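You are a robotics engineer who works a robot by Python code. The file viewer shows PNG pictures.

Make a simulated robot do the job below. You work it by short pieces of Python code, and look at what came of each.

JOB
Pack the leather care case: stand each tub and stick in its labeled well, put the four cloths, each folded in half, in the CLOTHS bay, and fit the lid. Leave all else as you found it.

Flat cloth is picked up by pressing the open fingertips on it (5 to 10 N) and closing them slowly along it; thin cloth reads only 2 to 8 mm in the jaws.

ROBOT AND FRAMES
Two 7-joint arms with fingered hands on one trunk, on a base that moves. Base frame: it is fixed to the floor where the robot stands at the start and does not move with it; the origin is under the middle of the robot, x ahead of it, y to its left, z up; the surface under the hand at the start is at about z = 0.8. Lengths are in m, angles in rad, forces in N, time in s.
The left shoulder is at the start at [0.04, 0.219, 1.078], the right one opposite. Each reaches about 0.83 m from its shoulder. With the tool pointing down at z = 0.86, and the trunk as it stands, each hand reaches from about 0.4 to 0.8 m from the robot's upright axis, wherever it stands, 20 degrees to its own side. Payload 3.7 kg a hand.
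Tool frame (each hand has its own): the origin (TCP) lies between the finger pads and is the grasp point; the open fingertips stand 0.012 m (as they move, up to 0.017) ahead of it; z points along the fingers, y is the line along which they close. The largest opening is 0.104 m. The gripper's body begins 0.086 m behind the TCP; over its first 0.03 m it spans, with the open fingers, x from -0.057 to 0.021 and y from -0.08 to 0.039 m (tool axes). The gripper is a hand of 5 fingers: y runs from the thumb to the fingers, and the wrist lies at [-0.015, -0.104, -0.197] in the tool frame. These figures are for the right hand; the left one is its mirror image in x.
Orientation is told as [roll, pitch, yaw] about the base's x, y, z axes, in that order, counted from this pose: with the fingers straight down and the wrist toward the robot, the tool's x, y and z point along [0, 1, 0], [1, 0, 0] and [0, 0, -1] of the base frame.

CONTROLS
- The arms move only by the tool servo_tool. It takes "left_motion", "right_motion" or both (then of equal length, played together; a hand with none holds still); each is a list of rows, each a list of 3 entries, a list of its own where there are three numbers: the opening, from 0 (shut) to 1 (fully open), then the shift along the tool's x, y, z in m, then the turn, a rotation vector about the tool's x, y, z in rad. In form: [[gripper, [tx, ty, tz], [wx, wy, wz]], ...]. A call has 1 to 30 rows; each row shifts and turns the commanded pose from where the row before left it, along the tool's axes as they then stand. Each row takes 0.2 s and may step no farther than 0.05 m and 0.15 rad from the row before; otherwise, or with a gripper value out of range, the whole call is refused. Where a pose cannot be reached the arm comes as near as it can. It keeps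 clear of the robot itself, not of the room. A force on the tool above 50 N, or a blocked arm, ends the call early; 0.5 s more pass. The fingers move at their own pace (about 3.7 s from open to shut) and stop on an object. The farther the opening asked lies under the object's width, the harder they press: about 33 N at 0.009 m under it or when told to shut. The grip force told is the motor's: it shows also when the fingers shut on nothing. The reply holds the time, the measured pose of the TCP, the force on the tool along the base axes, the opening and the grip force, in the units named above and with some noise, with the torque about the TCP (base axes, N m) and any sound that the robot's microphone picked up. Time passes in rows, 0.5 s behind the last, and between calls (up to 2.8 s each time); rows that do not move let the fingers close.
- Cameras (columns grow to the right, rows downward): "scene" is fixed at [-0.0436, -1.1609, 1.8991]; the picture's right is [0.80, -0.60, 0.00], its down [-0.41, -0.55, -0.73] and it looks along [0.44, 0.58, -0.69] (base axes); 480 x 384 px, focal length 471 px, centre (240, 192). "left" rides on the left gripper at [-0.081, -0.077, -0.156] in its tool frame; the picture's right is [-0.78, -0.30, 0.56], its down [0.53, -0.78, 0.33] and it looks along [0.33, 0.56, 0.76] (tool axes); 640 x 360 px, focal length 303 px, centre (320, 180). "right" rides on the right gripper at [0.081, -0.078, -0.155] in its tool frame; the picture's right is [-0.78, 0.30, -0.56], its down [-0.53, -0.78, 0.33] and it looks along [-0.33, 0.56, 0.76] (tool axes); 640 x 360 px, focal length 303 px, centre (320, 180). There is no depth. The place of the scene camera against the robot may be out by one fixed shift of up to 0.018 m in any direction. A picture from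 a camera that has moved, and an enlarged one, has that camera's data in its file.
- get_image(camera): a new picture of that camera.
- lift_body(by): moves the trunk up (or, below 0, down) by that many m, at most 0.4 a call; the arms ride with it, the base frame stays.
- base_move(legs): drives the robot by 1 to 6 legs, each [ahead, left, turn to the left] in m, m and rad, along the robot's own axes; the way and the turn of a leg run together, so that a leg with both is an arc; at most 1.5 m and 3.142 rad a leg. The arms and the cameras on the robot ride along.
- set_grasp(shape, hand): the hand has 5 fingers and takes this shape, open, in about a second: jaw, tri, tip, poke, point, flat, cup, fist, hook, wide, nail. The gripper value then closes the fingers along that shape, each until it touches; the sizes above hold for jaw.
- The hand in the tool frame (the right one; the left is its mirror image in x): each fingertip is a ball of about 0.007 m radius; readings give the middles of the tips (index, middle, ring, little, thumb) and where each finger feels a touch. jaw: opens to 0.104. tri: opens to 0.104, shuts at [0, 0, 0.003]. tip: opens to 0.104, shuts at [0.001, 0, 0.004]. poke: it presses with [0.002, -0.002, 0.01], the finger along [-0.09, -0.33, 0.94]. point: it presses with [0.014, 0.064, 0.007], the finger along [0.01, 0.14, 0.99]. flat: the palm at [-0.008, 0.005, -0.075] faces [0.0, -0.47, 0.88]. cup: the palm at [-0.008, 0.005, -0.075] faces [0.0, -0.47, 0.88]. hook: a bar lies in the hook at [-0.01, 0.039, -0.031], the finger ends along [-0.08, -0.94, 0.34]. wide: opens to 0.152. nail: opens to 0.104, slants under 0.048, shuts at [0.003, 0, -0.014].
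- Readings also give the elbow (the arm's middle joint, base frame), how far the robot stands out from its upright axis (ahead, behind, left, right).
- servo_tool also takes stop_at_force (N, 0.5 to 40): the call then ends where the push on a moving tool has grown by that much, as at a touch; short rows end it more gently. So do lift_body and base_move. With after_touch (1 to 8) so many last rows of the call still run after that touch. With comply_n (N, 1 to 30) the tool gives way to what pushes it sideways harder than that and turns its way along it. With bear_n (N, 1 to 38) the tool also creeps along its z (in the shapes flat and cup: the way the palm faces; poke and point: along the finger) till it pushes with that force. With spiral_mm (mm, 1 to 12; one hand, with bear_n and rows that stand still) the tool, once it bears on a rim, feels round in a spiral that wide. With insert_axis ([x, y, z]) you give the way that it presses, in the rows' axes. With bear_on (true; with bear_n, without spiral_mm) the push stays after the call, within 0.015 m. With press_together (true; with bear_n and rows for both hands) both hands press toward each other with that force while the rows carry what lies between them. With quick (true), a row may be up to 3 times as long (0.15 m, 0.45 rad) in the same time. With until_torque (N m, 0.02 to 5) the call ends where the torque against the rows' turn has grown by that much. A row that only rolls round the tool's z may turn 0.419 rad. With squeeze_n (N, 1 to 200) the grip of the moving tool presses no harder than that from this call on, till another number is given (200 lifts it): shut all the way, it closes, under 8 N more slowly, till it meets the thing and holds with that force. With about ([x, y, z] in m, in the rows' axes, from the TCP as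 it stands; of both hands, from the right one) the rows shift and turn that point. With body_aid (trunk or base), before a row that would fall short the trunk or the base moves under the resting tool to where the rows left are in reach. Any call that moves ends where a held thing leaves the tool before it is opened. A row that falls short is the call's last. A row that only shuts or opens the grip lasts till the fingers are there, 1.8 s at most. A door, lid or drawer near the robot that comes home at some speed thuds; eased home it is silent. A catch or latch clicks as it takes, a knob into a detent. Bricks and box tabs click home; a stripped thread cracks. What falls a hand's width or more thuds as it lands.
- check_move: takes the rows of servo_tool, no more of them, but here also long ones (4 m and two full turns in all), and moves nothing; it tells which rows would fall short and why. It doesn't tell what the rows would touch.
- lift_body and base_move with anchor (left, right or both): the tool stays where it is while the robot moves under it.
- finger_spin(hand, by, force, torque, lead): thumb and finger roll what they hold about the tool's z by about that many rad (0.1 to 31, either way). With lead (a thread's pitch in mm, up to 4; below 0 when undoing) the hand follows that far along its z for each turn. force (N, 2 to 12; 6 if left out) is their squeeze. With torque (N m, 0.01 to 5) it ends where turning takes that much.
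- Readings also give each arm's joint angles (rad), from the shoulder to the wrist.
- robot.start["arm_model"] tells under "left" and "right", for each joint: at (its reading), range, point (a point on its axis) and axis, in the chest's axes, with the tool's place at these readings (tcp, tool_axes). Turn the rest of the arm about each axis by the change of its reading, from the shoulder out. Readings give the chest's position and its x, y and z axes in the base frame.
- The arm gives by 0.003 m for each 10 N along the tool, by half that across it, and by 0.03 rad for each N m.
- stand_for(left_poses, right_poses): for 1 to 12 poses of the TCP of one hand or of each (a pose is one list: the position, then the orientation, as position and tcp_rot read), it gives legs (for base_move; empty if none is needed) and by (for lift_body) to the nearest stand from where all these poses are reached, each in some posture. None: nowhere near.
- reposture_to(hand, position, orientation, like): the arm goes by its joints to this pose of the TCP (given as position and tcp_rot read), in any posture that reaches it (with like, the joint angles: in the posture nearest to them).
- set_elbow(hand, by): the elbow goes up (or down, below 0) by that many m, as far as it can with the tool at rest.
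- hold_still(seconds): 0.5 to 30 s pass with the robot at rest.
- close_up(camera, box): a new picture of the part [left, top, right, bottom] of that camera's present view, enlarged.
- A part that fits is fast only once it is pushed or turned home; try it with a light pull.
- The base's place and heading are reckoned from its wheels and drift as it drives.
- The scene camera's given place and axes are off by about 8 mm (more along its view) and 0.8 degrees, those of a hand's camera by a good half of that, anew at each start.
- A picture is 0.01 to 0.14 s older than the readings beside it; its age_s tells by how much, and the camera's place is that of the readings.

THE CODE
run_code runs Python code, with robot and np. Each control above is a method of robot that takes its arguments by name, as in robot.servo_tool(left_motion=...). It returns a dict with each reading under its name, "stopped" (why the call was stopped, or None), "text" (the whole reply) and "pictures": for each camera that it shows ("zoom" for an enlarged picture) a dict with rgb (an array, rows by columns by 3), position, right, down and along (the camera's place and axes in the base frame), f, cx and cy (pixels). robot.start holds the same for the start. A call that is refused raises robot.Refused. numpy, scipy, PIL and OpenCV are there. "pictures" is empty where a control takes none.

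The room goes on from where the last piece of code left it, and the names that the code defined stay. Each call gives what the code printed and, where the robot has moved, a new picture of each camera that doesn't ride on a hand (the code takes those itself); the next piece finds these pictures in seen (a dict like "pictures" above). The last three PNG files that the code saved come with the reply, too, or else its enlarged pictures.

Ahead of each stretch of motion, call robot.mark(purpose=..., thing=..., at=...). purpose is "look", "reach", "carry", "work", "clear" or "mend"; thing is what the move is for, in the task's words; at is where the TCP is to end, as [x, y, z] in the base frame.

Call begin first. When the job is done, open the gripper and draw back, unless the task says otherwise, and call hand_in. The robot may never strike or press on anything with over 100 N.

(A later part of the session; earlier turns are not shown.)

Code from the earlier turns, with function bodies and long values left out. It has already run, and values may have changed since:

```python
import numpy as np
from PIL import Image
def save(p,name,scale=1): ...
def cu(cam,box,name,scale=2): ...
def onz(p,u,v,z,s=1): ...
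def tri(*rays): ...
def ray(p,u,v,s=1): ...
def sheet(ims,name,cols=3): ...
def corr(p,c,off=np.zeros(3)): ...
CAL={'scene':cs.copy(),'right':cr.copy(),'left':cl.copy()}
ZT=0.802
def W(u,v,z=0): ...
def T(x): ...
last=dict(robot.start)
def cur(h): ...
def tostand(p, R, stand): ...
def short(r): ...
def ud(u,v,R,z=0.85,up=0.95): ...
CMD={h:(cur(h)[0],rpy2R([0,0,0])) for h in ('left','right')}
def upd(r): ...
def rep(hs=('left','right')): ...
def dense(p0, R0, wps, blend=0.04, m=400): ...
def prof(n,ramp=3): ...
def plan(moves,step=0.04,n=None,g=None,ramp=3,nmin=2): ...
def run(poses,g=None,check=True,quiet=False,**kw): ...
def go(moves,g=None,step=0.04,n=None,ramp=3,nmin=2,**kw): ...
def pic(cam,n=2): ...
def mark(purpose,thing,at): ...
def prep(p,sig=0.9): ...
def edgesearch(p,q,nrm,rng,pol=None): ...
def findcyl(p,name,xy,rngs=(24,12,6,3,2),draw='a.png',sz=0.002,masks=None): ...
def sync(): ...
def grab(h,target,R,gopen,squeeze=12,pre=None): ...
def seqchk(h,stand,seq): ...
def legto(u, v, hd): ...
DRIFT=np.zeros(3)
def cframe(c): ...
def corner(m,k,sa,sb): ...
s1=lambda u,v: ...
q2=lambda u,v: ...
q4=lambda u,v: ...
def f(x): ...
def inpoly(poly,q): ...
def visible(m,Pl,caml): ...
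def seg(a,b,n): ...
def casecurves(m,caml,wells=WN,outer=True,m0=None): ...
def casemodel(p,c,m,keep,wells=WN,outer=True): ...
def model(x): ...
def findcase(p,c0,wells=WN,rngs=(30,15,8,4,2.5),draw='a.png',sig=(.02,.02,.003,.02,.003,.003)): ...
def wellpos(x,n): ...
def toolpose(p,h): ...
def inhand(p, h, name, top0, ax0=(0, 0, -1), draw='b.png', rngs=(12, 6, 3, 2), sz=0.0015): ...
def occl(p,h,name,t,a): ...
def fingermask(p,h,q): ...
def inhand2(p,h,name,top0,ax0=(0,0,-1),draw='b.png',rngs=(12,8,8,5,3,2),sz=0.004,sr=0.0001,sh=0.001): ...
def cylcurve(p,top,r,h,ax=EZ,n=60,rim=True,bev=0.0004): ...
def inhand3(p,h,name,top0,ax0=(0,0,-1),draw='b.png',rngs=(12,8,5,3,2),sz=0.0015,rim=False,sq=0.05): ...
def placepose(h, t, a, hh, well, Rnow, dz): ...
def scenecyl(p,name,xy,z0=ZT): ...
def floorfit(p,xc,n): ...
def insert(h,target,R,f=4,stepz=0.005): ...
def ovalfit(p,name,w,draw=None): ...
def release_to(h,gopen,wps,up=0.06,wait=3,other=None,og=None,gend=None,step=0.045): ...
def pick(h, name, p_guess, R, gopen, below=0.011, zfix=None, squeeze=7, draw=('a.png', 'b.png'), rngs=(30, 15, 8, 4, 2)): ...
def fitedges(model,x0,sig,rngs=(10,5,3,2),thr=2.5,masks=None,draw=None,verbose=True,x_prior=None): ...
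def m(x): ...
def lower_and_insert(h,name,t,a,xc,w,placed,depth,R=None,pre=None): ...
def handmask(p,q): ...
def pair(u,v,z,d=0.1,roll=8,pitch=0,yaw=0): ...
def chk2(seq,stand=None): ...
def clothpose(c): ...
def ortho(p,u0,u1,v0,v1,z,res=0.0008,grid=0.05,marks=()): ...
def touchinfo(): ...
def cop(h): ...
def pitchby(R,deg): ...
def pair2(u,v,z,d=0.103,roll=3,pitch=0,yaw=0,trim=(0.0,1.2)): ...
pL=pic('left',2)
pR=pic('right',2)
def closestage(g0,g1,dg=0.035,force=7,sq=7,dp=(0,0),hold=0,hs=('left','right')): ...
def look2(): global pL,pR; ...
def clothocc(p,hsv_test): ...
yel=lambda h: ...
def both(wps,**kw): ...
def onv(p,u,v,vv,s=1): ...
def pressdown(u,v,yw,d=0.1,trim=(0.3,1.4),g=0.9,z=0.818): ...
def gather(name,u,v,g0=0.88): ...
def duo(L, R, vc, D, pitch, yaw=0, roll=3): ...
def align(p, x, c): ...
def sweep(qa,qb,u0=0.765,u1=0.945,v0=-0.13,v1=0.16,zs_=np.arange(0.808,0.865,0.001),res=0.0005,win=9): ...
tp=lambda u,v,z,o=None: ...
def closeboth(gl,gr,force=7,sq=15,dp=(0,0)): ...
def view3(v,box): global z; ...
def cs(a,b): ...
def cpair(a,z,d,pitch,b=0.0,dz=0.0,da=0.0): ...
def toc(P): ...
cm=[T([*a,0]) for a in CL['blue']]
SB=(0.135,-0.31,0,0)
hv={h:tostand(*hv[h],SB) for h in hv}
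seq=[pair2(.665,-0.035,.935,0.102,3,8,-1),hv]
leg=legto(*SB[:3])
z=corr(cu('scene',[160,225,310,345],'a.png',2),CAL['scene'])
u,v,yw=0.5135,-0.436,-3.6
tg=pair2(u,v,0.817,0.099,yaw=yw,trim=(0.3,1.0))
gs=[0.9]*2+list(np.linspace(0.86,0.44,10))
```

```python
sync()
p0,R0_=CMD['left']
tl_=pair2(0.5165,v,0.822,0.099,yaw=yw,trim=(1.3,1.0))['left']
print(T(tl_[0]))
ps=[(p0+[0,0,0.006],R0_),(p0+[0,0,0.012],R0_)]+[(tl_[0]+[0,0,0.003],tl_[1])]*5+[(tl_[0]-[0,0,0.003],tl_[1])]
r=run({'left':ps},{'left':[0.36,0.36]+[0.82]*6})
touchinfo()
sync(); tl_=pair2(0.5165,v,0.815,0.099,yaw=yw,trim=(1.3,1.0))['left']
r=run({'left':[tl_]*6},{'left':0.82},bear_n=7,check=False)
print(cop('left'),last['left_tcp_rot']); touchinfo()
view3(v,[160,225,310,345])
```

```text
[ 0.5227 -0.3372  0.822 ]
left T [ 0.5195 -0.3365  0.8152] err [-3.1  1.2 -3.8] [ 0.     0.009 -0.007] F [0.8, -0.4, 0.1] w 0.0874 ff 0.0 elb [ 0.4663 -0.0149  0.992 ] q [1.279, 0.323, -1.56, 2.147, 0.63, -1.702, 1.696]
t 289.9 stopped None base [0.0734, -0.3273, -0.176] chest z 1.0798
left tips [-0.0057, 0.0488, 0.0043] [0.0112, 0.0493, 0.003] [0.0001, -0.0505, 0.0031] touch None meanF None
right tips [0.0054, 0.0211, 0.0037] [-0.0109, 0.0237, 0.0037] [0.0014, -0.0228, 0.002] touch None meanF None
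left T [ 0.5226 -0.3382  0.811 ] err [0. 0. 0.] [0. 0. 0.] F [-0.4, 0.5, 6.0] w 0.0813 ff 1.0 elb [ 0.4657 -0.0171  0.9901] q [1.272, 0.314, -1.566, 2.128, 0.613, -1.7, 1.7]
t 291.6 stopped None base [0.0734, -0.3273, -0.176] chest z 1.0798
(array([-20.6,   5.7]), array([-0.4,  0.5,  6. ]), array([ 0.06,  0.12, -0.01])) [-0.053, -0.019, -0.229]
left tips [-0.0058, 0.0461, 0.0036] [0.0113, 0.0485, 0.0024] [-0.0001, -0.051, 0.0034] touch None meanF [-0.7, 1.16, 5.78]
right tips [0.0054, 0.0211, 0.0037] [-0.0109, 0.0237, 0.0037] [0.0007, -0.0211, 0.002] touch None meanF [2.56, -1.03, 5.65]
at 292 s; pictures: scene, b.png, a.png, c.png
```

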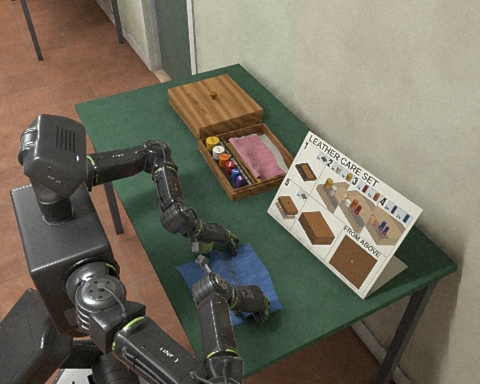

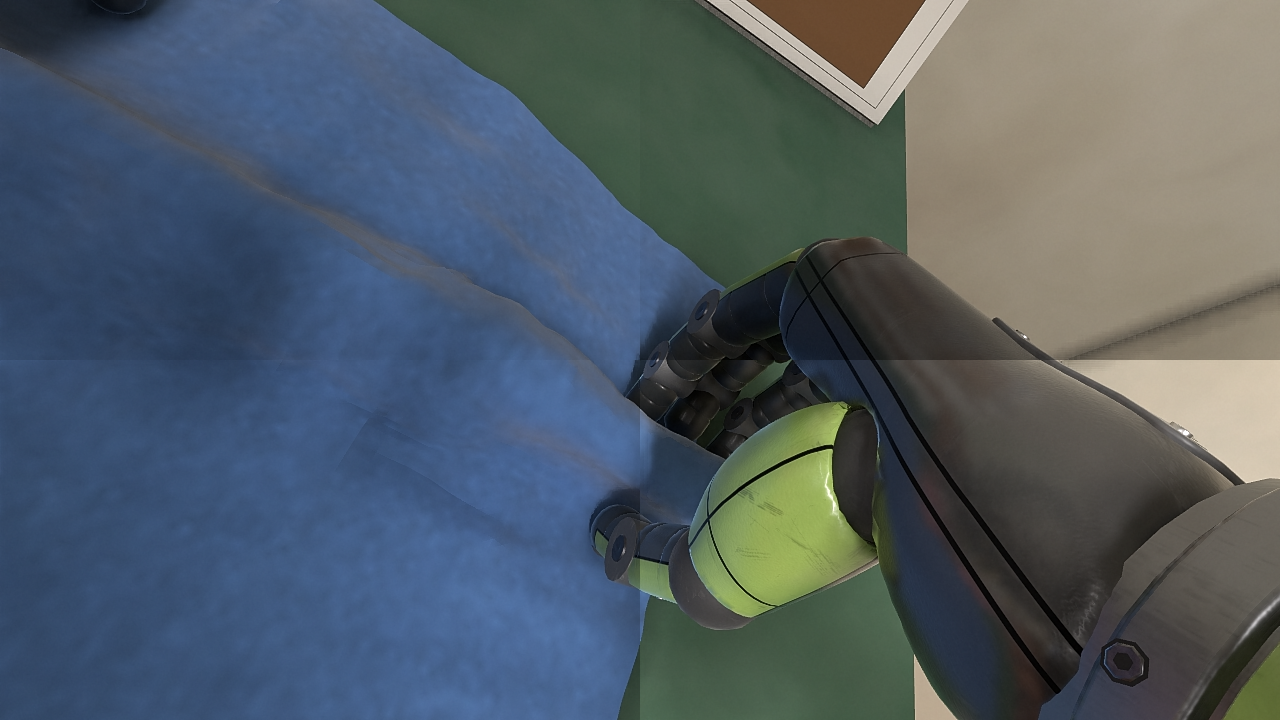

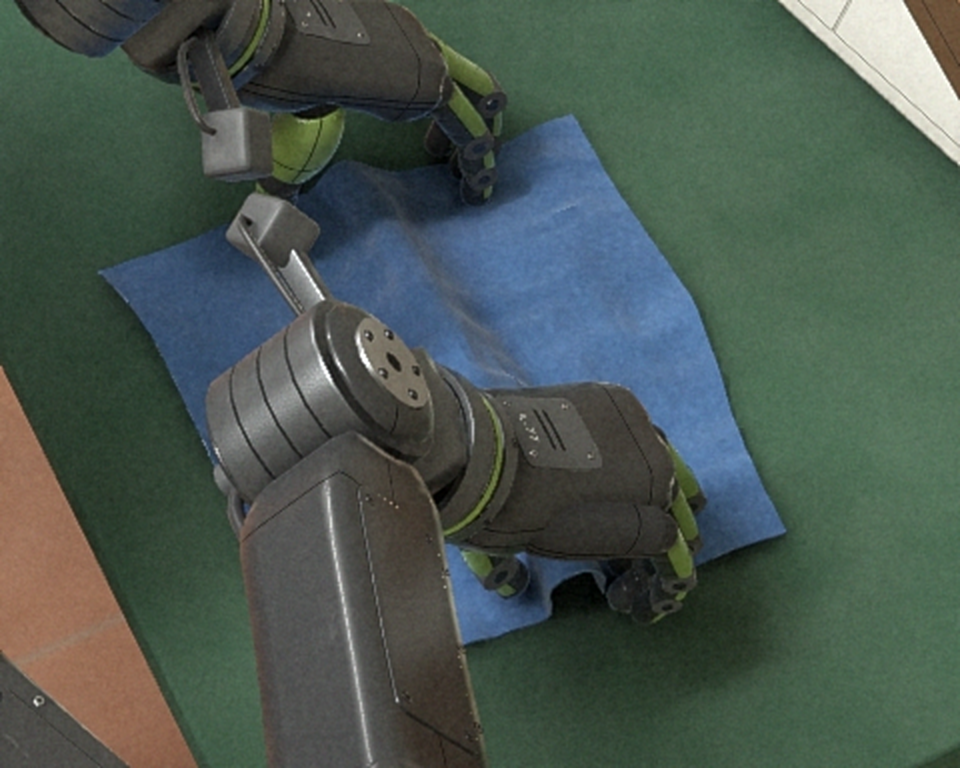

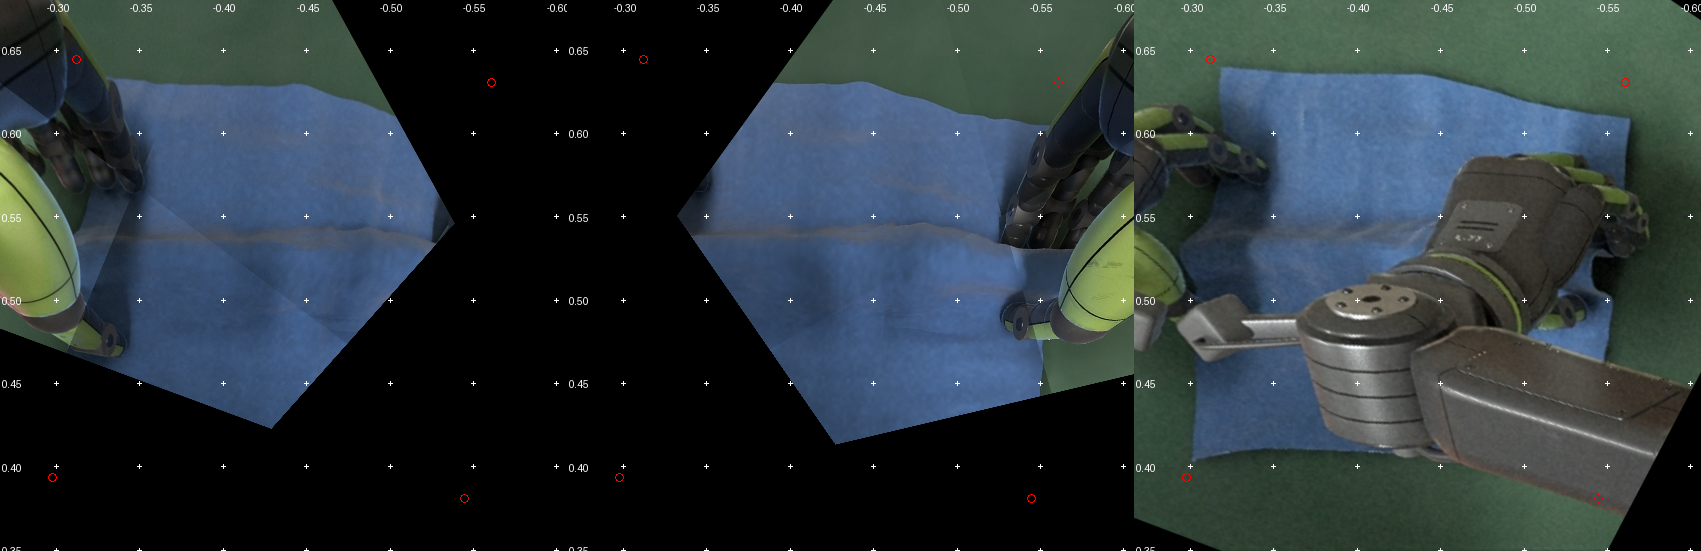

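```python
gl=list(np.linspace(0.78,0.38,12)); gr=[0.36]*12
r=closeboth(gl,gr,force=8.5)
view3(v,[160,225,310,345])
```

```text
left T [ 0.5253 -0.3386  0.8104] err [0. 0. 0.] [0. 0. 0.] F [3.9, -1.0, 6.4] w 0.032 ff 3.5 elb [ 0.4657 -0.017   0.989 ] q [1.269, 0.314, -1.569, 2.124, 0.599, -1.698, 1.698]
right T [ 0.5098 -0.5344  0.8126] err [0. 0. 0.] [0. 0. 0.] F [2.7, -1.8, 9.2] w 0.0313 ff 0.6 elb [ 0.2932 -0.8221  1.053 ] q [1.377, 1.206, -1.695, 2.457, -2.524, 1.274, -1.646]
t 296.7 stopped None base [0.0734, -0.3273, -0.176] chest z 1.0799
left (array([13.2,  7. ]), array([ 3.9, -1. ,  6.4]), array([ 0.02, -0.13, -0.05])) [-0.052, -0.03, -0.229]
right (array([8. , 0.1]), array([ 2.7, -1.8,  9.2]), array([-0.03, -0.1 ,  0.04])) [0.052, -0.025, -0.234]
left tips [-0.0059, 0.0192, 0.0021] [0.0108, 0.0262, 0.0029] [-0.0002, -0.0131, -0.0001] touch None meanF [0.41, -0.07, 7.85]
right tips [0.0054, 0.0211, 0.0037] [-0.0109, 0.0252, 0.0018] [0.0017, -0.0184, 0.0016] touch None meanF [2.24, -1.17, 8.46]
at 297 s; pictures: scene, b.png, a.png, c.png
```

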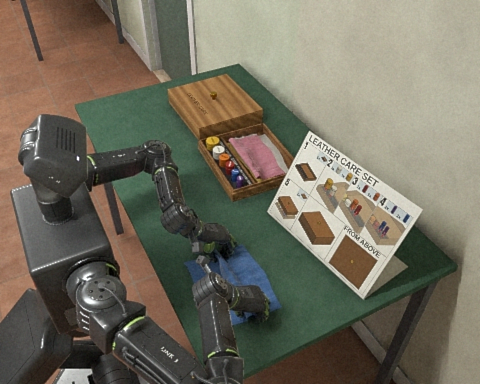

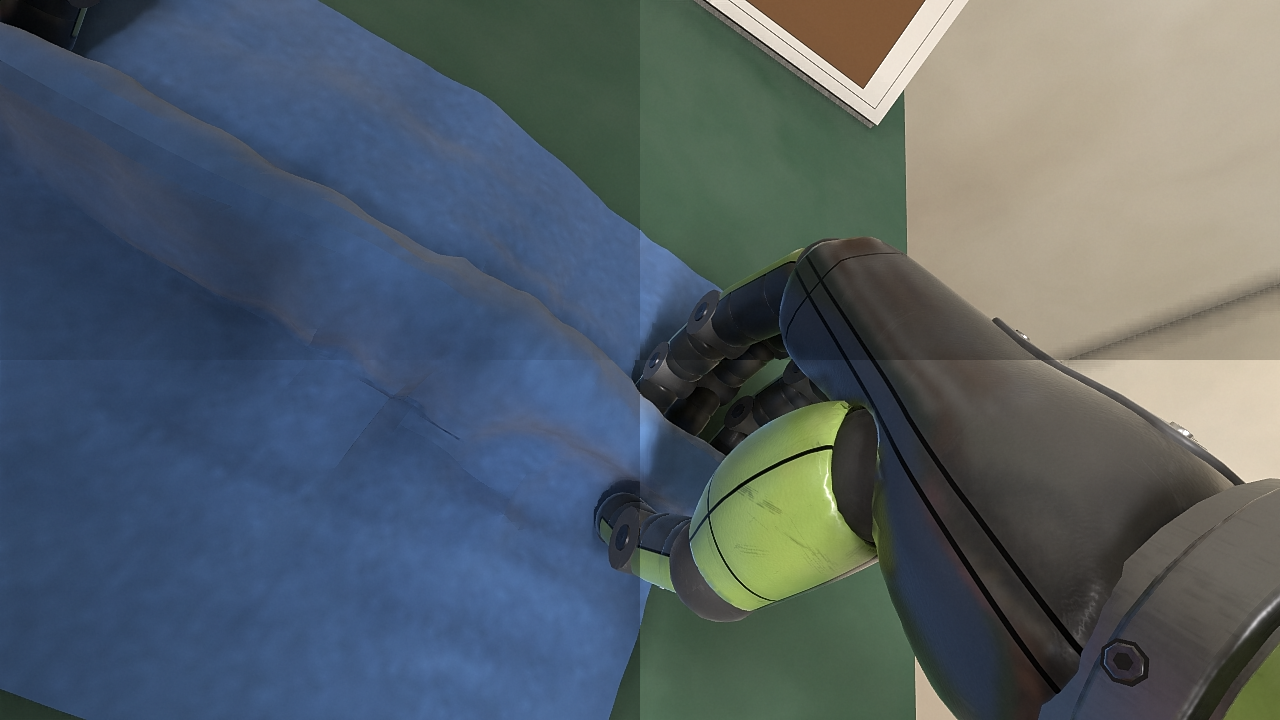

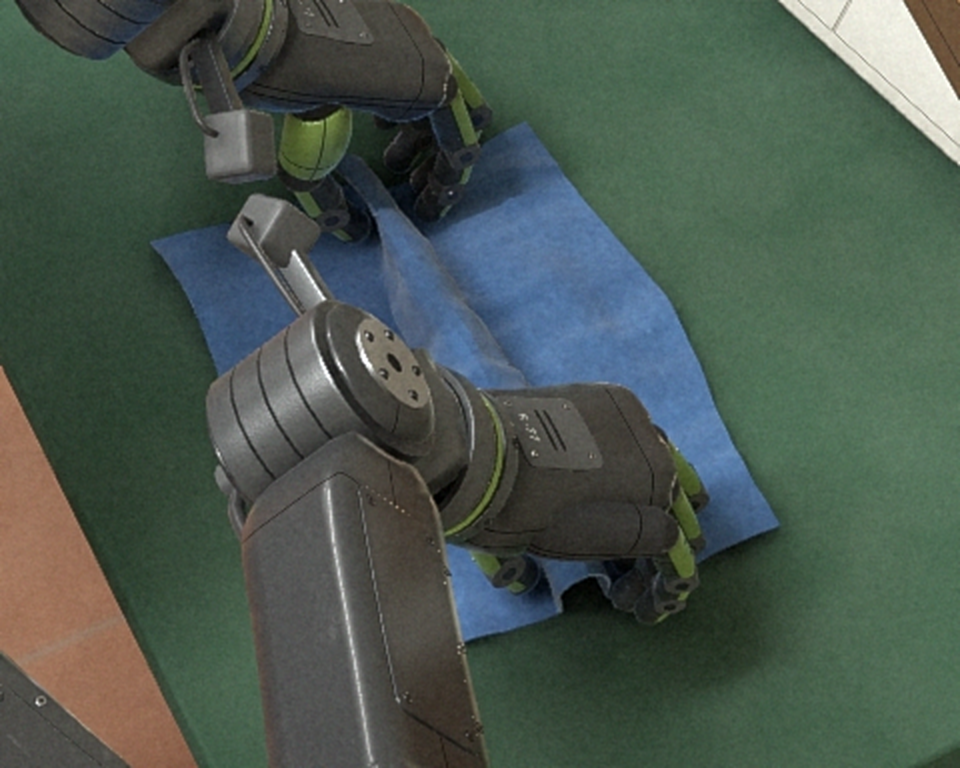

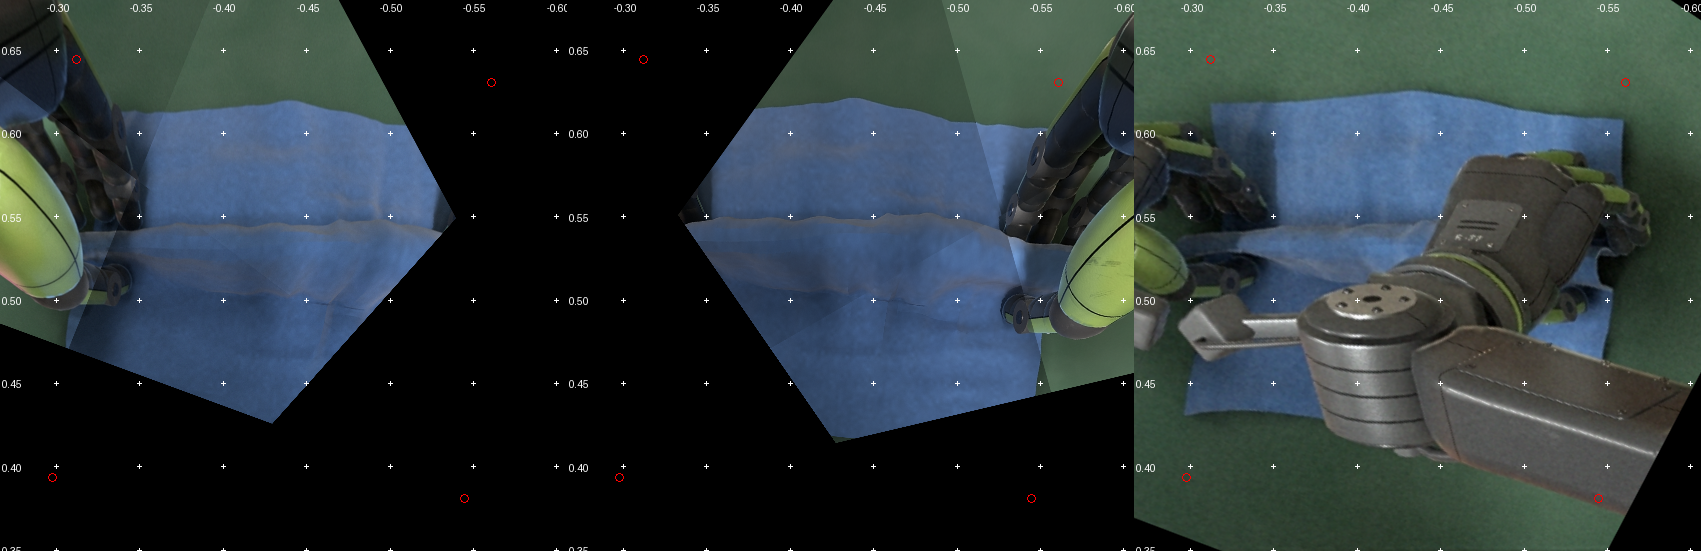

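```python
gs=list(np.linspace(0.28,0,8))+[0]*3
r=closeboth(gs,gs,force=6.5,dp=(0.3,0.3))
view3(v,[160,225,310,345])
a=cu('left',[270,180,380,280],'a.png',1); b=cu('right',[270,170,380,270],'b.png',1)
sheet([Image.open('a.png'),Image.open('b.png')],'a.png',2)
save(z,'b.png',2)
sheet([ortho(p,0.35,0.68,v-0.17,v+0.17,ZT+0.002,0.0006,marks=cm) for p in (pL,pR,z)],'c.png',3)
```

```text
left T [ 0.5245 -0.338   0.81  ] err [0. 0. 0.] [0. 0. 0.] F [3.4, 0.5, 6.5] w 0.0136 ff 15.4 elb [ 0.4658 -0.0179  0.989 ] q [1.269, 0.311, -1.571, 2.124, 0.595, -1.705, 1.7]
right T [ 0.5093 -0.5345  0.8121] err [0. 0. 0.] [0. 0. 0.] F [2.2, -1.3, 6.7] w 0.0088 ff 15.3 elb [ 0.2921 -0.8224  1.0521] q [1.37, 1.21, -1.696, 2.463, -2.539, 1.272, -1.641]
t 299.6 stopped None base [0.0734, -0.3273, -0.176] chest z 1.0799
left (array([-0.8, 10. ]), array([3.4, 0.5, 6.5]), array([ 0.07, -0.04, -0.02])) [-0.047, -0.032, -0.227]
right (array([11.6, 10. ]), array([ 2.2, -1.3,  6.7]), array([ 0.04, -0.11,  0.03])) [0.052, -0.031, -0.232]
left tips [-0.0064, 0.0122, 0.0029] [0.01, 0.012, 0.0027] [-0.0006, -0.0019, -0.0011] touch None meanF [4.02, -0.64, 6.35]
right tips [0.0071, 0.0096, 0.0039] [-0.0106, 0.0111, 0.0033] [0.0015, -0.0032, 0.0003] touch None meanF [2.54, -1.13, 6.21]
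at 300 s; pictures: scene, a.png, b.png, c.png
```

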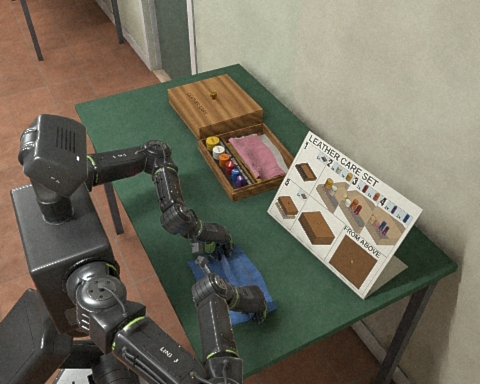

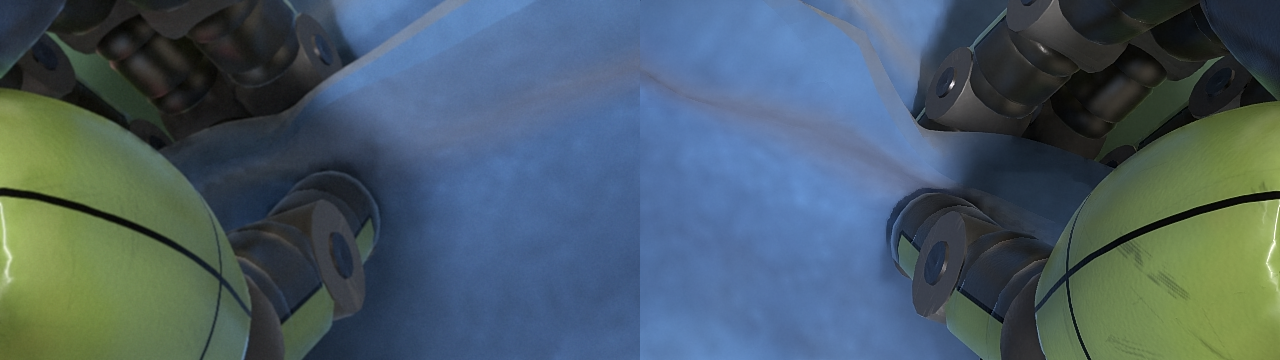

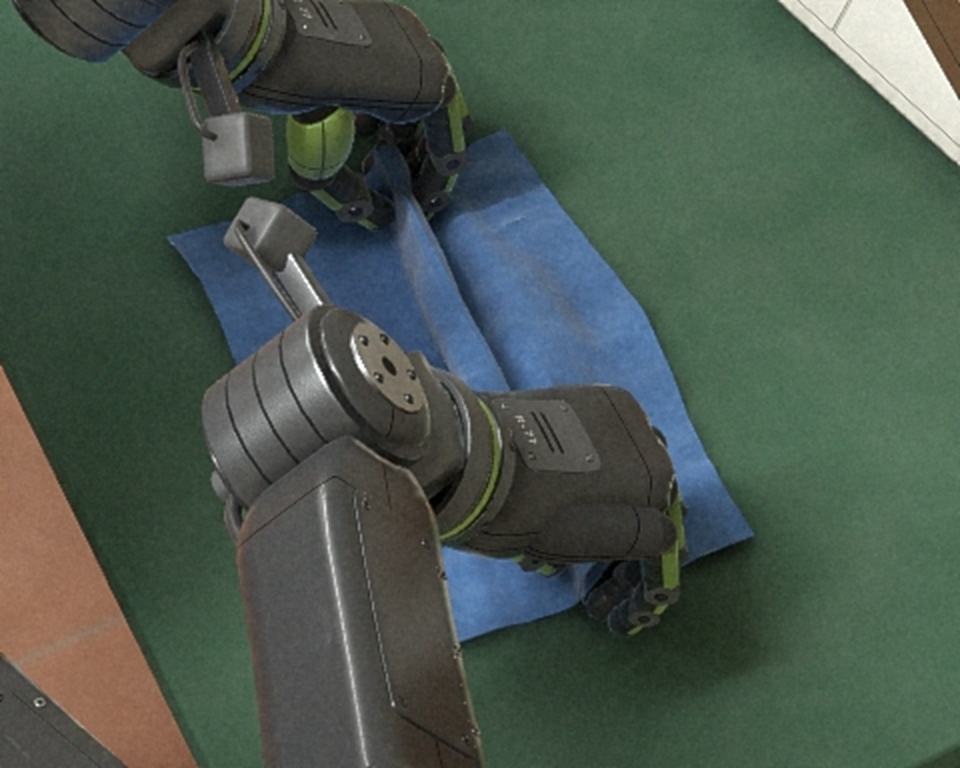

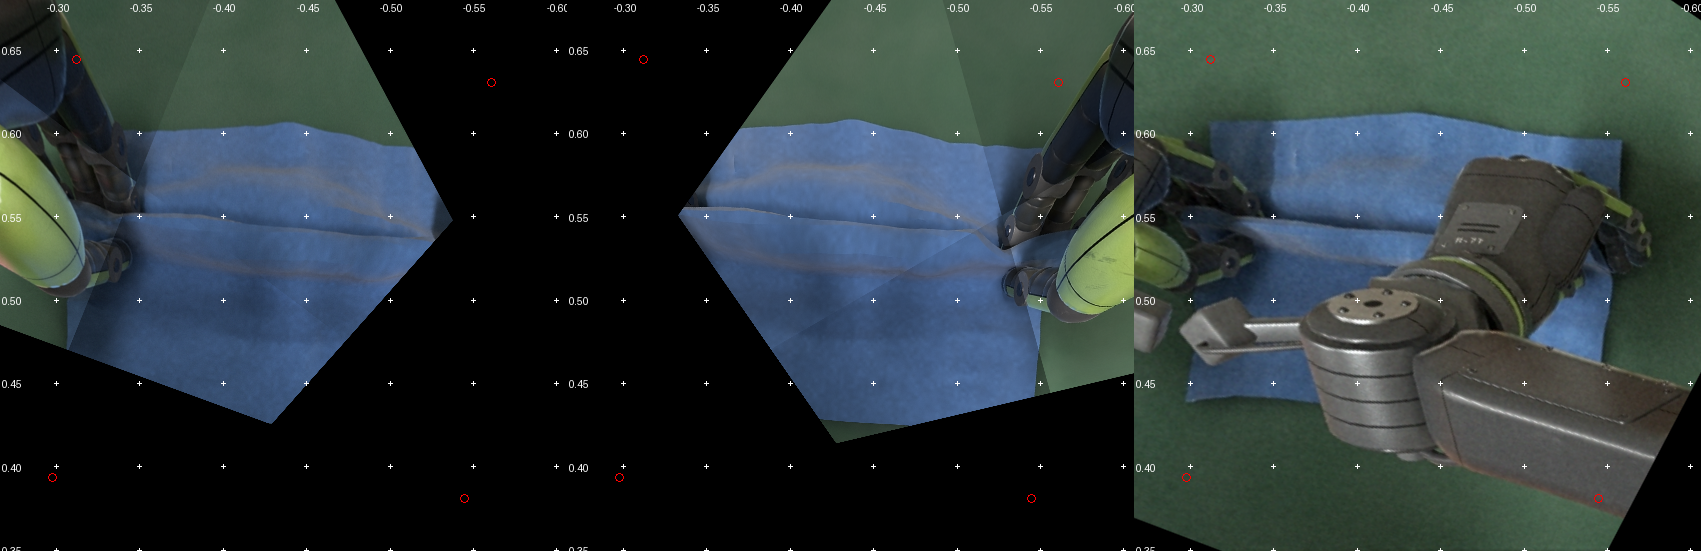

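```python
d=0.0972
mark('carry','blue cloth',W(*cs(0.04,0),0.876))
sync()
first={h:(CMD[h][0]+W(0.022,0.006,0.08),CMD[h][1]) for h in CMD}
seq=[first,pair2(.575,-0.385,.99,d,3,4,-3.2)]
SC2=(0.172,0.025,0,0)
print(chk2(seq))
r=go({h:[(w[h][0],w[h][1],0.05) for w in seq] for h in first},g={'left':0,'right':0},step=0.02,ramp=4,squeeze_n=20)
touchinfo()
carry=[pair2(.73,-0.005,.995,d,3,18,-3),cpair(0.012,.99,d,29),cpair(0.04,.965,d,30),cpair(0.11,.945,d,30),cpair(0.112,.91,d,29),cpair(0.04,.876,d,28)]
print(chk2(carry,SC2))
look2()
z=corr(cu('scene',[160,195,310,315],'c.png',2),CAL['scene'])
```

```text
ok
left T [ 0.5802 -0.2869  0.9861] err [-0.   1.  -3.9] [ 0.     0.009 -0.   ] F [0.4, 0.0, -0.2] w 0.0048 ff 19.7 elb [0.4665 0.0247 1.0839] q [1.56, 0.449, -1.218, 2.068, 1.004, -1.777, 1.419]
right T [ 0.5692 -0.4812  0.9859] err [-0.2  0.9 -4.1] [-0.003  0.013 -0.005] F [-0.7, -0.3, -0.1] w 0.0037 ff 20.0 elb [ 0.3663 -0.775   1.125 ] q [1.773, 0.929, -1.429, 2.26, -1.988, 1.546, -1.761]
t 302.7 stopped None base [0.0734, -0.3273, -0.176] chest z 1.0797
left tips [-0.0059, 0.0121, 0.0042] [0.0113, 0.0078, 0.0024] [-0.0024, -0.0018, -0.0002] touch None meanF None
right tips [0.0069, 0.0093, 0.0039] [-0.0097, 0.0073, 0.0038] [0.0005, -0.0036, 0.0002] touch None meanF None
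ok
at 303 s; pictures: scene, a.png, b.png, c.png
```

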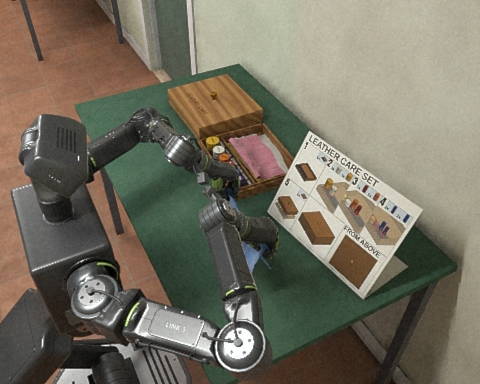

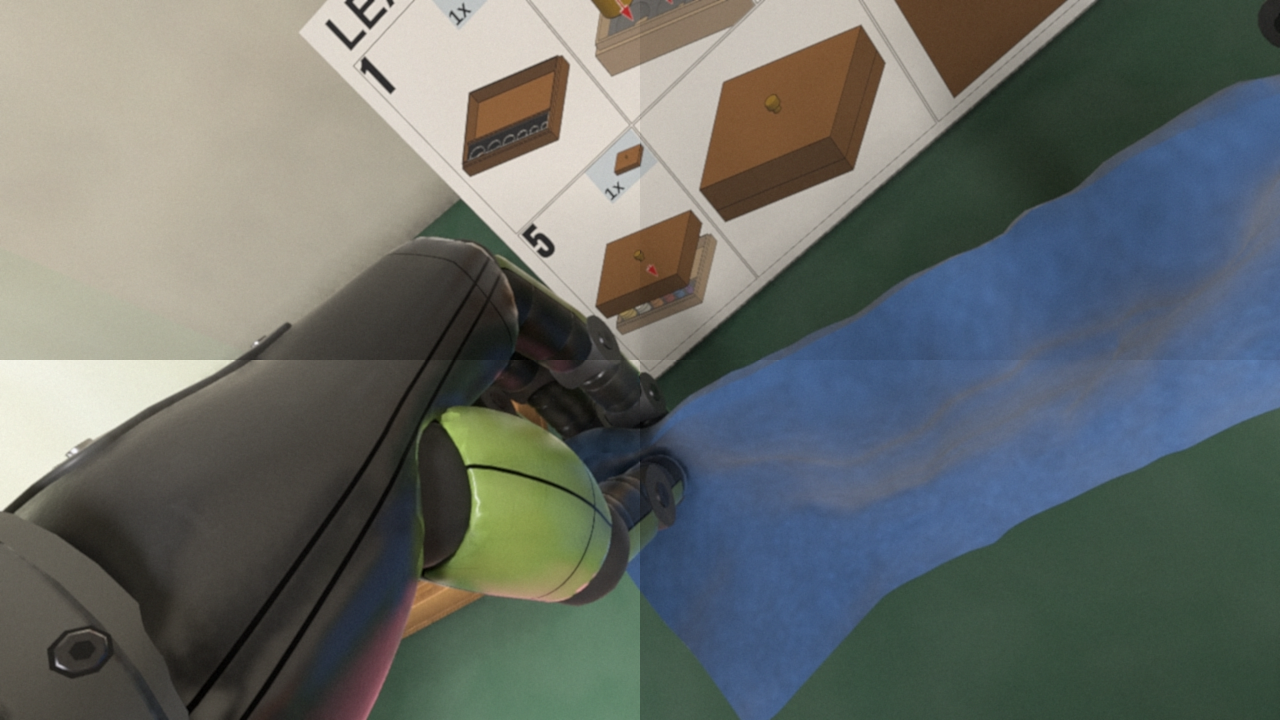

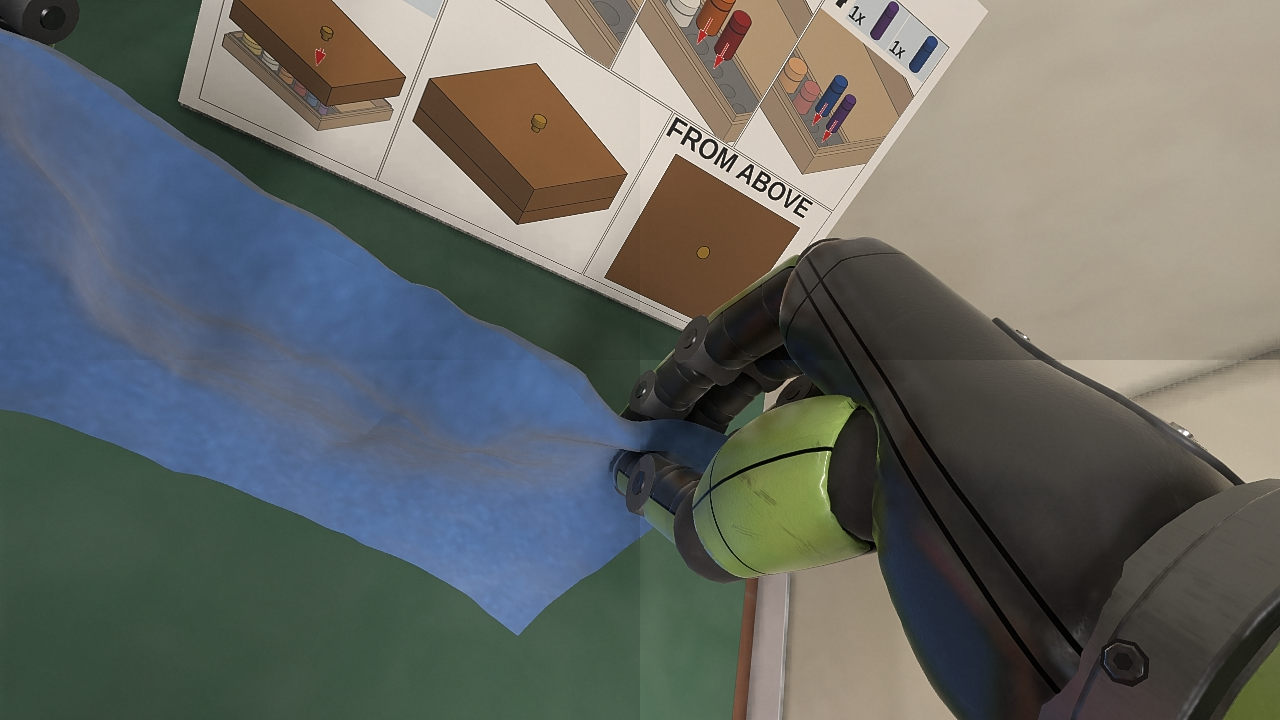

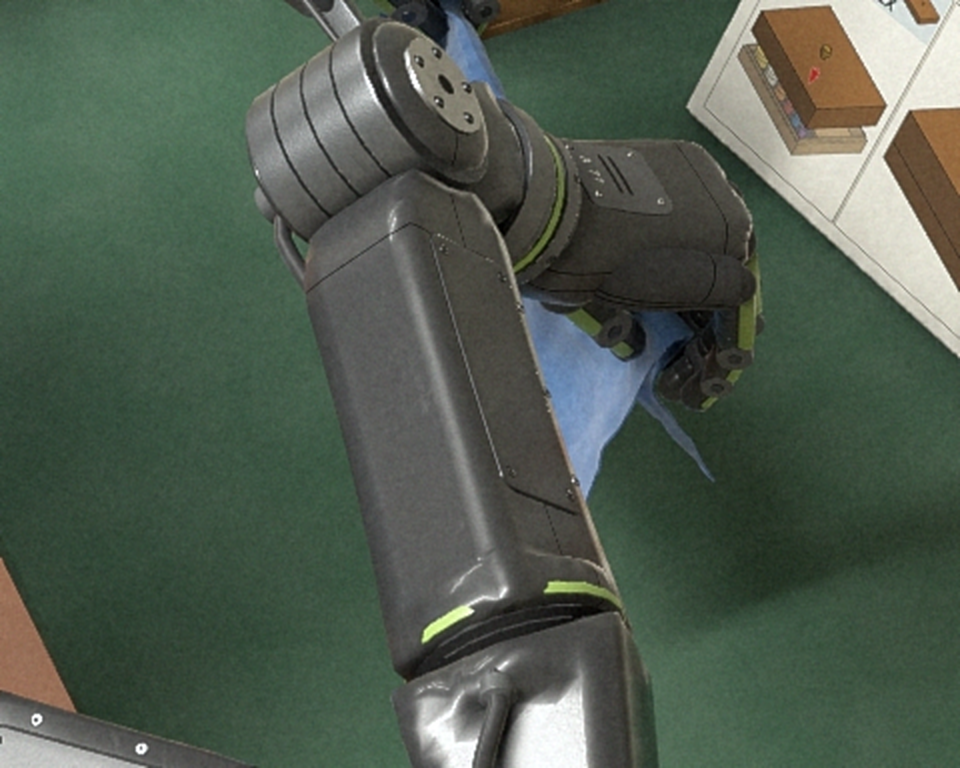

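```python
leg=legto(*SC2[:3]); print(leg)
r=upd(robot.base_move(legs=[leg])); sync(); rep()
seq=[pair2(.73,-0.005,.995,d,3,18,-3),cpair(0.012,.99,d,29),cpair(0.04,.962,d,30)]
r=both(seq,g={'left':0,'right':0},step=0.025,ramp=4)
touchinfo(); look2()
z=corr(cu('scene',[205,95,305,175],'c.png',2),CAL['scene'])
```

```text
[0.04313090487858816, 0.3351389163792145, 0.004957733304555678]
left T [0.6246 0.0576 0.9856] err [0. 0. 0.] [0. 0. 0.] F [0.3, -0.2, -0.5] w 0.0048 ff 19.4 elb [0.5079 0.3678 1.084 ] q [1.559, 0.449, -1.218, 2.068, 1.004, -1.777, 1.419]
right T [ 0.6155 -0.1369  0.9865] err [0. 0. 0.] [0. 0. 0.] F [-0.6, -0.3, 0.3] w 0.0037 ff 19.8 elb [ 0.414  -0.4339  1.124 ] q [1.772, 0.93, -1.428, 2.264, -1.99, 1.543, -1.758]
t 305.6 stopped None base [0.1755, -0.003, -0.174] chest z 1.0798
left T [0.871  0.111  0.9625] err [-0.9 -0.2  0.5] [0.002 0.001 0.001] F [0.1, -0.5, 0.0] w 0.0048 ff 19.8 elb [0.5026 0.3749 1.04  ] q [1.41, 0.476, -1.325, 1.48, 0.433, -1.019, 1.145]
right T [ 0.861  -0.0841  0.9619] err [-0.3 -1.3 -0.1] [ 0.001 -0.002  0.001] F [-0.4, 0.2, 0.6] w 0.0037 ff 19.9 elb [ 0.4947 -0.3377  1.084 ] q [1.58, 0.543, -1.597, 1.566, -2.716, 1.061, -1.714]
t 309.8 stopped None base [0.1755, -0.0029, -0.174] chest z 1.0812
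left tips [-0.0071, 0.0114, 0.0042] [0.0113, 0.0078, 0.0024] [-0.0017, -0.0012, -0.0001] touch None meanF None
right tips [0.0069, 0.0093, 0.0039] [-0.0097, 0.0073, 0.0038] [0.0005, -0.0036, 0.0002] touch None meanF None
at 310 s; pictures: scene, a.png, b.png, c.png
```

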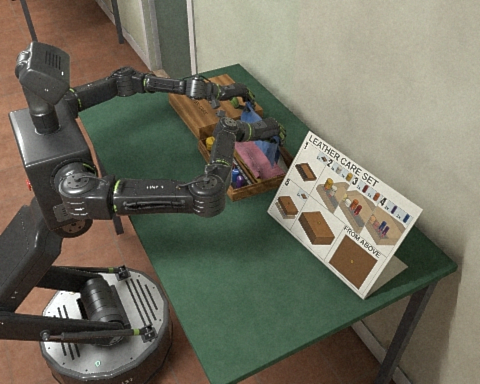

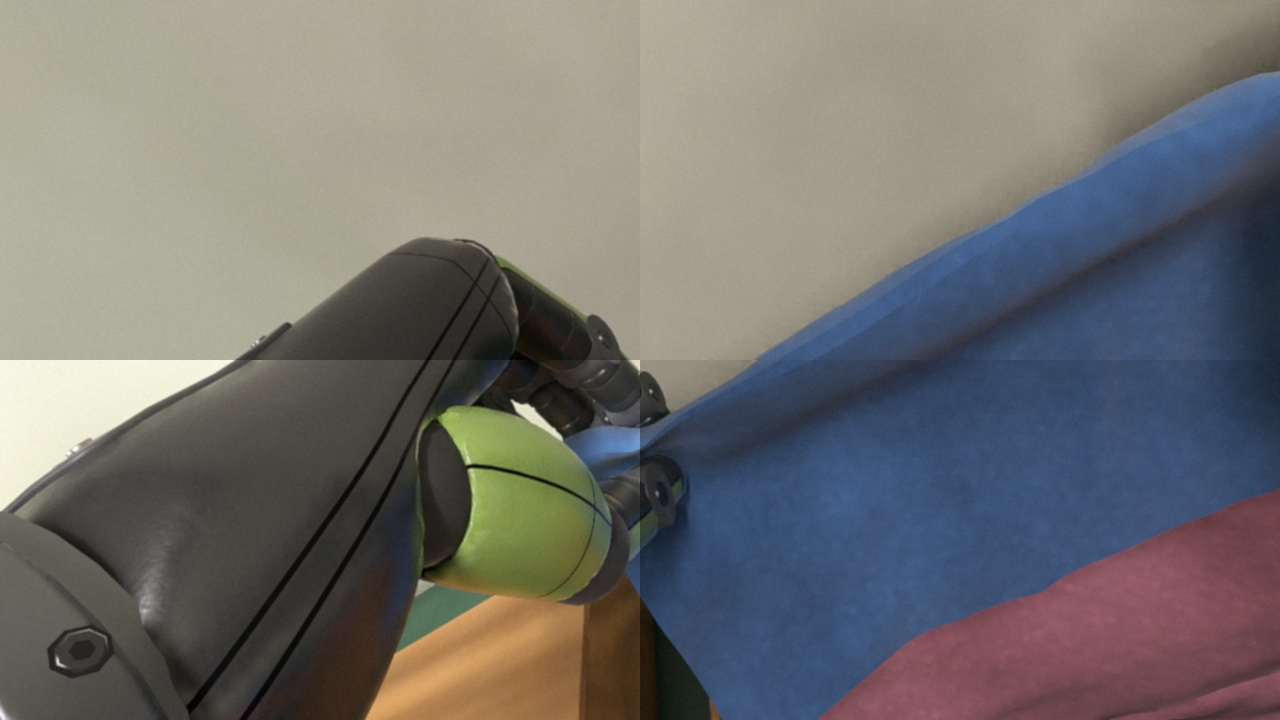

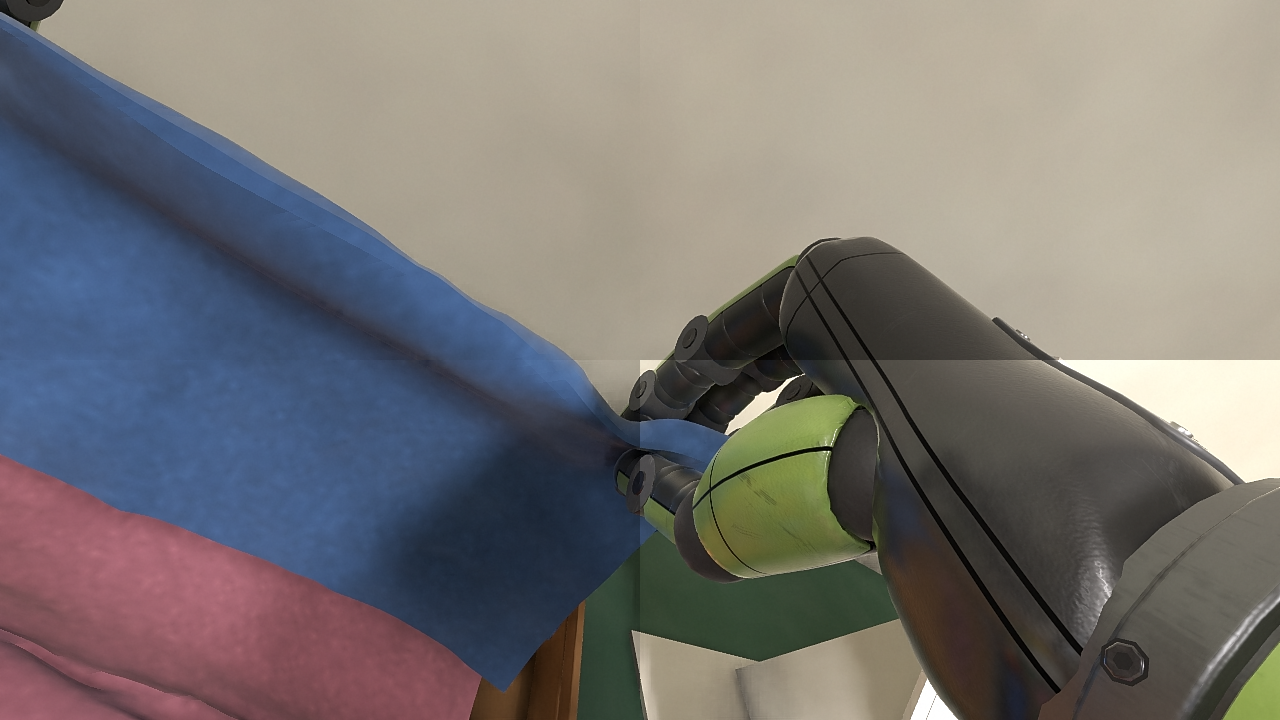

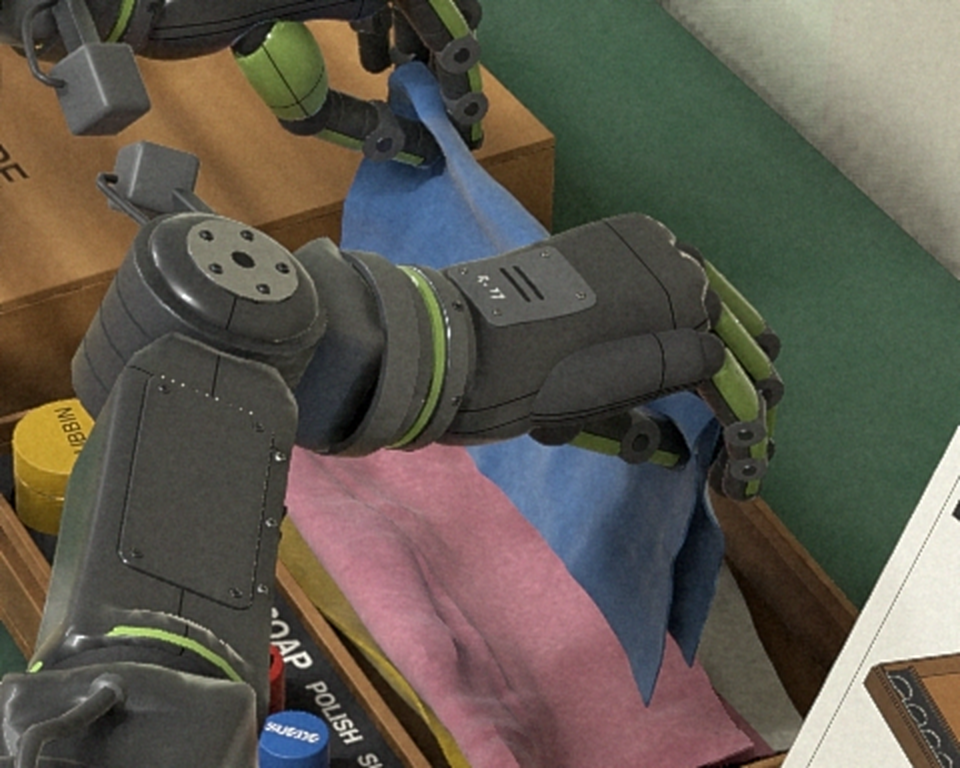

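```python
x,e=tri(ray(z,646,708,2),ray(pR,504,692)); print('near R',toc(x).round(4),e)
print('far R',[toc(onz(z,690/2,667/2,zz)).round(3).tolist() for zz in (0.86,0.87,0.88)])
for nm,p,px in [('hem L',pL,(820,718)),('hem L2',pL,(920,634)),('hem mid L',pL,(1060,580)),('hem mid R',pR,(200,535))]:
    print(nm,[toc(onz(p,*px,zz)).round(3).tolist() for zz in (0.85,0.86,0.87)])
for px in [(585,603),(579,715)]: print('lip outer R (told)',toc(onz(pR,*px,0.8463)).round(4), 'shoulder',toc(onz(pR,*px,0.835)).round(4))
print('card corner',T(onz(pR,632,631,0.802)).round(4))
print('pink right edge',toc(onz(pR,481,678,0.83)).round(4),toc(onz(pR,472,718,0.83)).round(4))
b=cu('right',[200,270,340,360],'b.png',2); a=cu('left',[280,270,460,360],'a.png',2)
```

```text
near R [ 0.029  -0.113   0.8538] [0.0003808419986469047, 0.00038084199864672904]
far R [[0.05, -0.106, 0.86], [0.044, -0.116, 0.87], [0.038, -0.127, 0.88]]
hem L [[0.025, 0.105, 0.85], [0.019, 0.101, 0.86], [0.013, 0.097, 0.87]]
hem L2 [[0.04, 0.06, 0.85], [0.033, 0.059, 0.86], [0.026, 0.057, 0.87]]
hem mid L [[0.039, 0.011, 0.85], [0.032, 0.012, 0.86], [0.026, 0.013, 0.87]]
hem mid R [[0.044, 0.005, 0.85], [0.036, 0.003, 0.86], [0.029, 0.002, 0.87]]
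lip outer R (told) [ 0.0913 -0.1493  0.8463] shoulder [ 0.1021 -0.156   0.835 ]
lip outer R (told) [ 0.0373 -0.1505  0.8463] shoulder [ 0.0452 -0.1573  0.835 ]
card corner [ 0.944  -0.1997  0.802 ]
pink right edge [ 0.0476 -0.1121  0.83  ] [ 0.0311 -0.1122  0.83  ]
at 310 s; pictures: b.png, a.png
```

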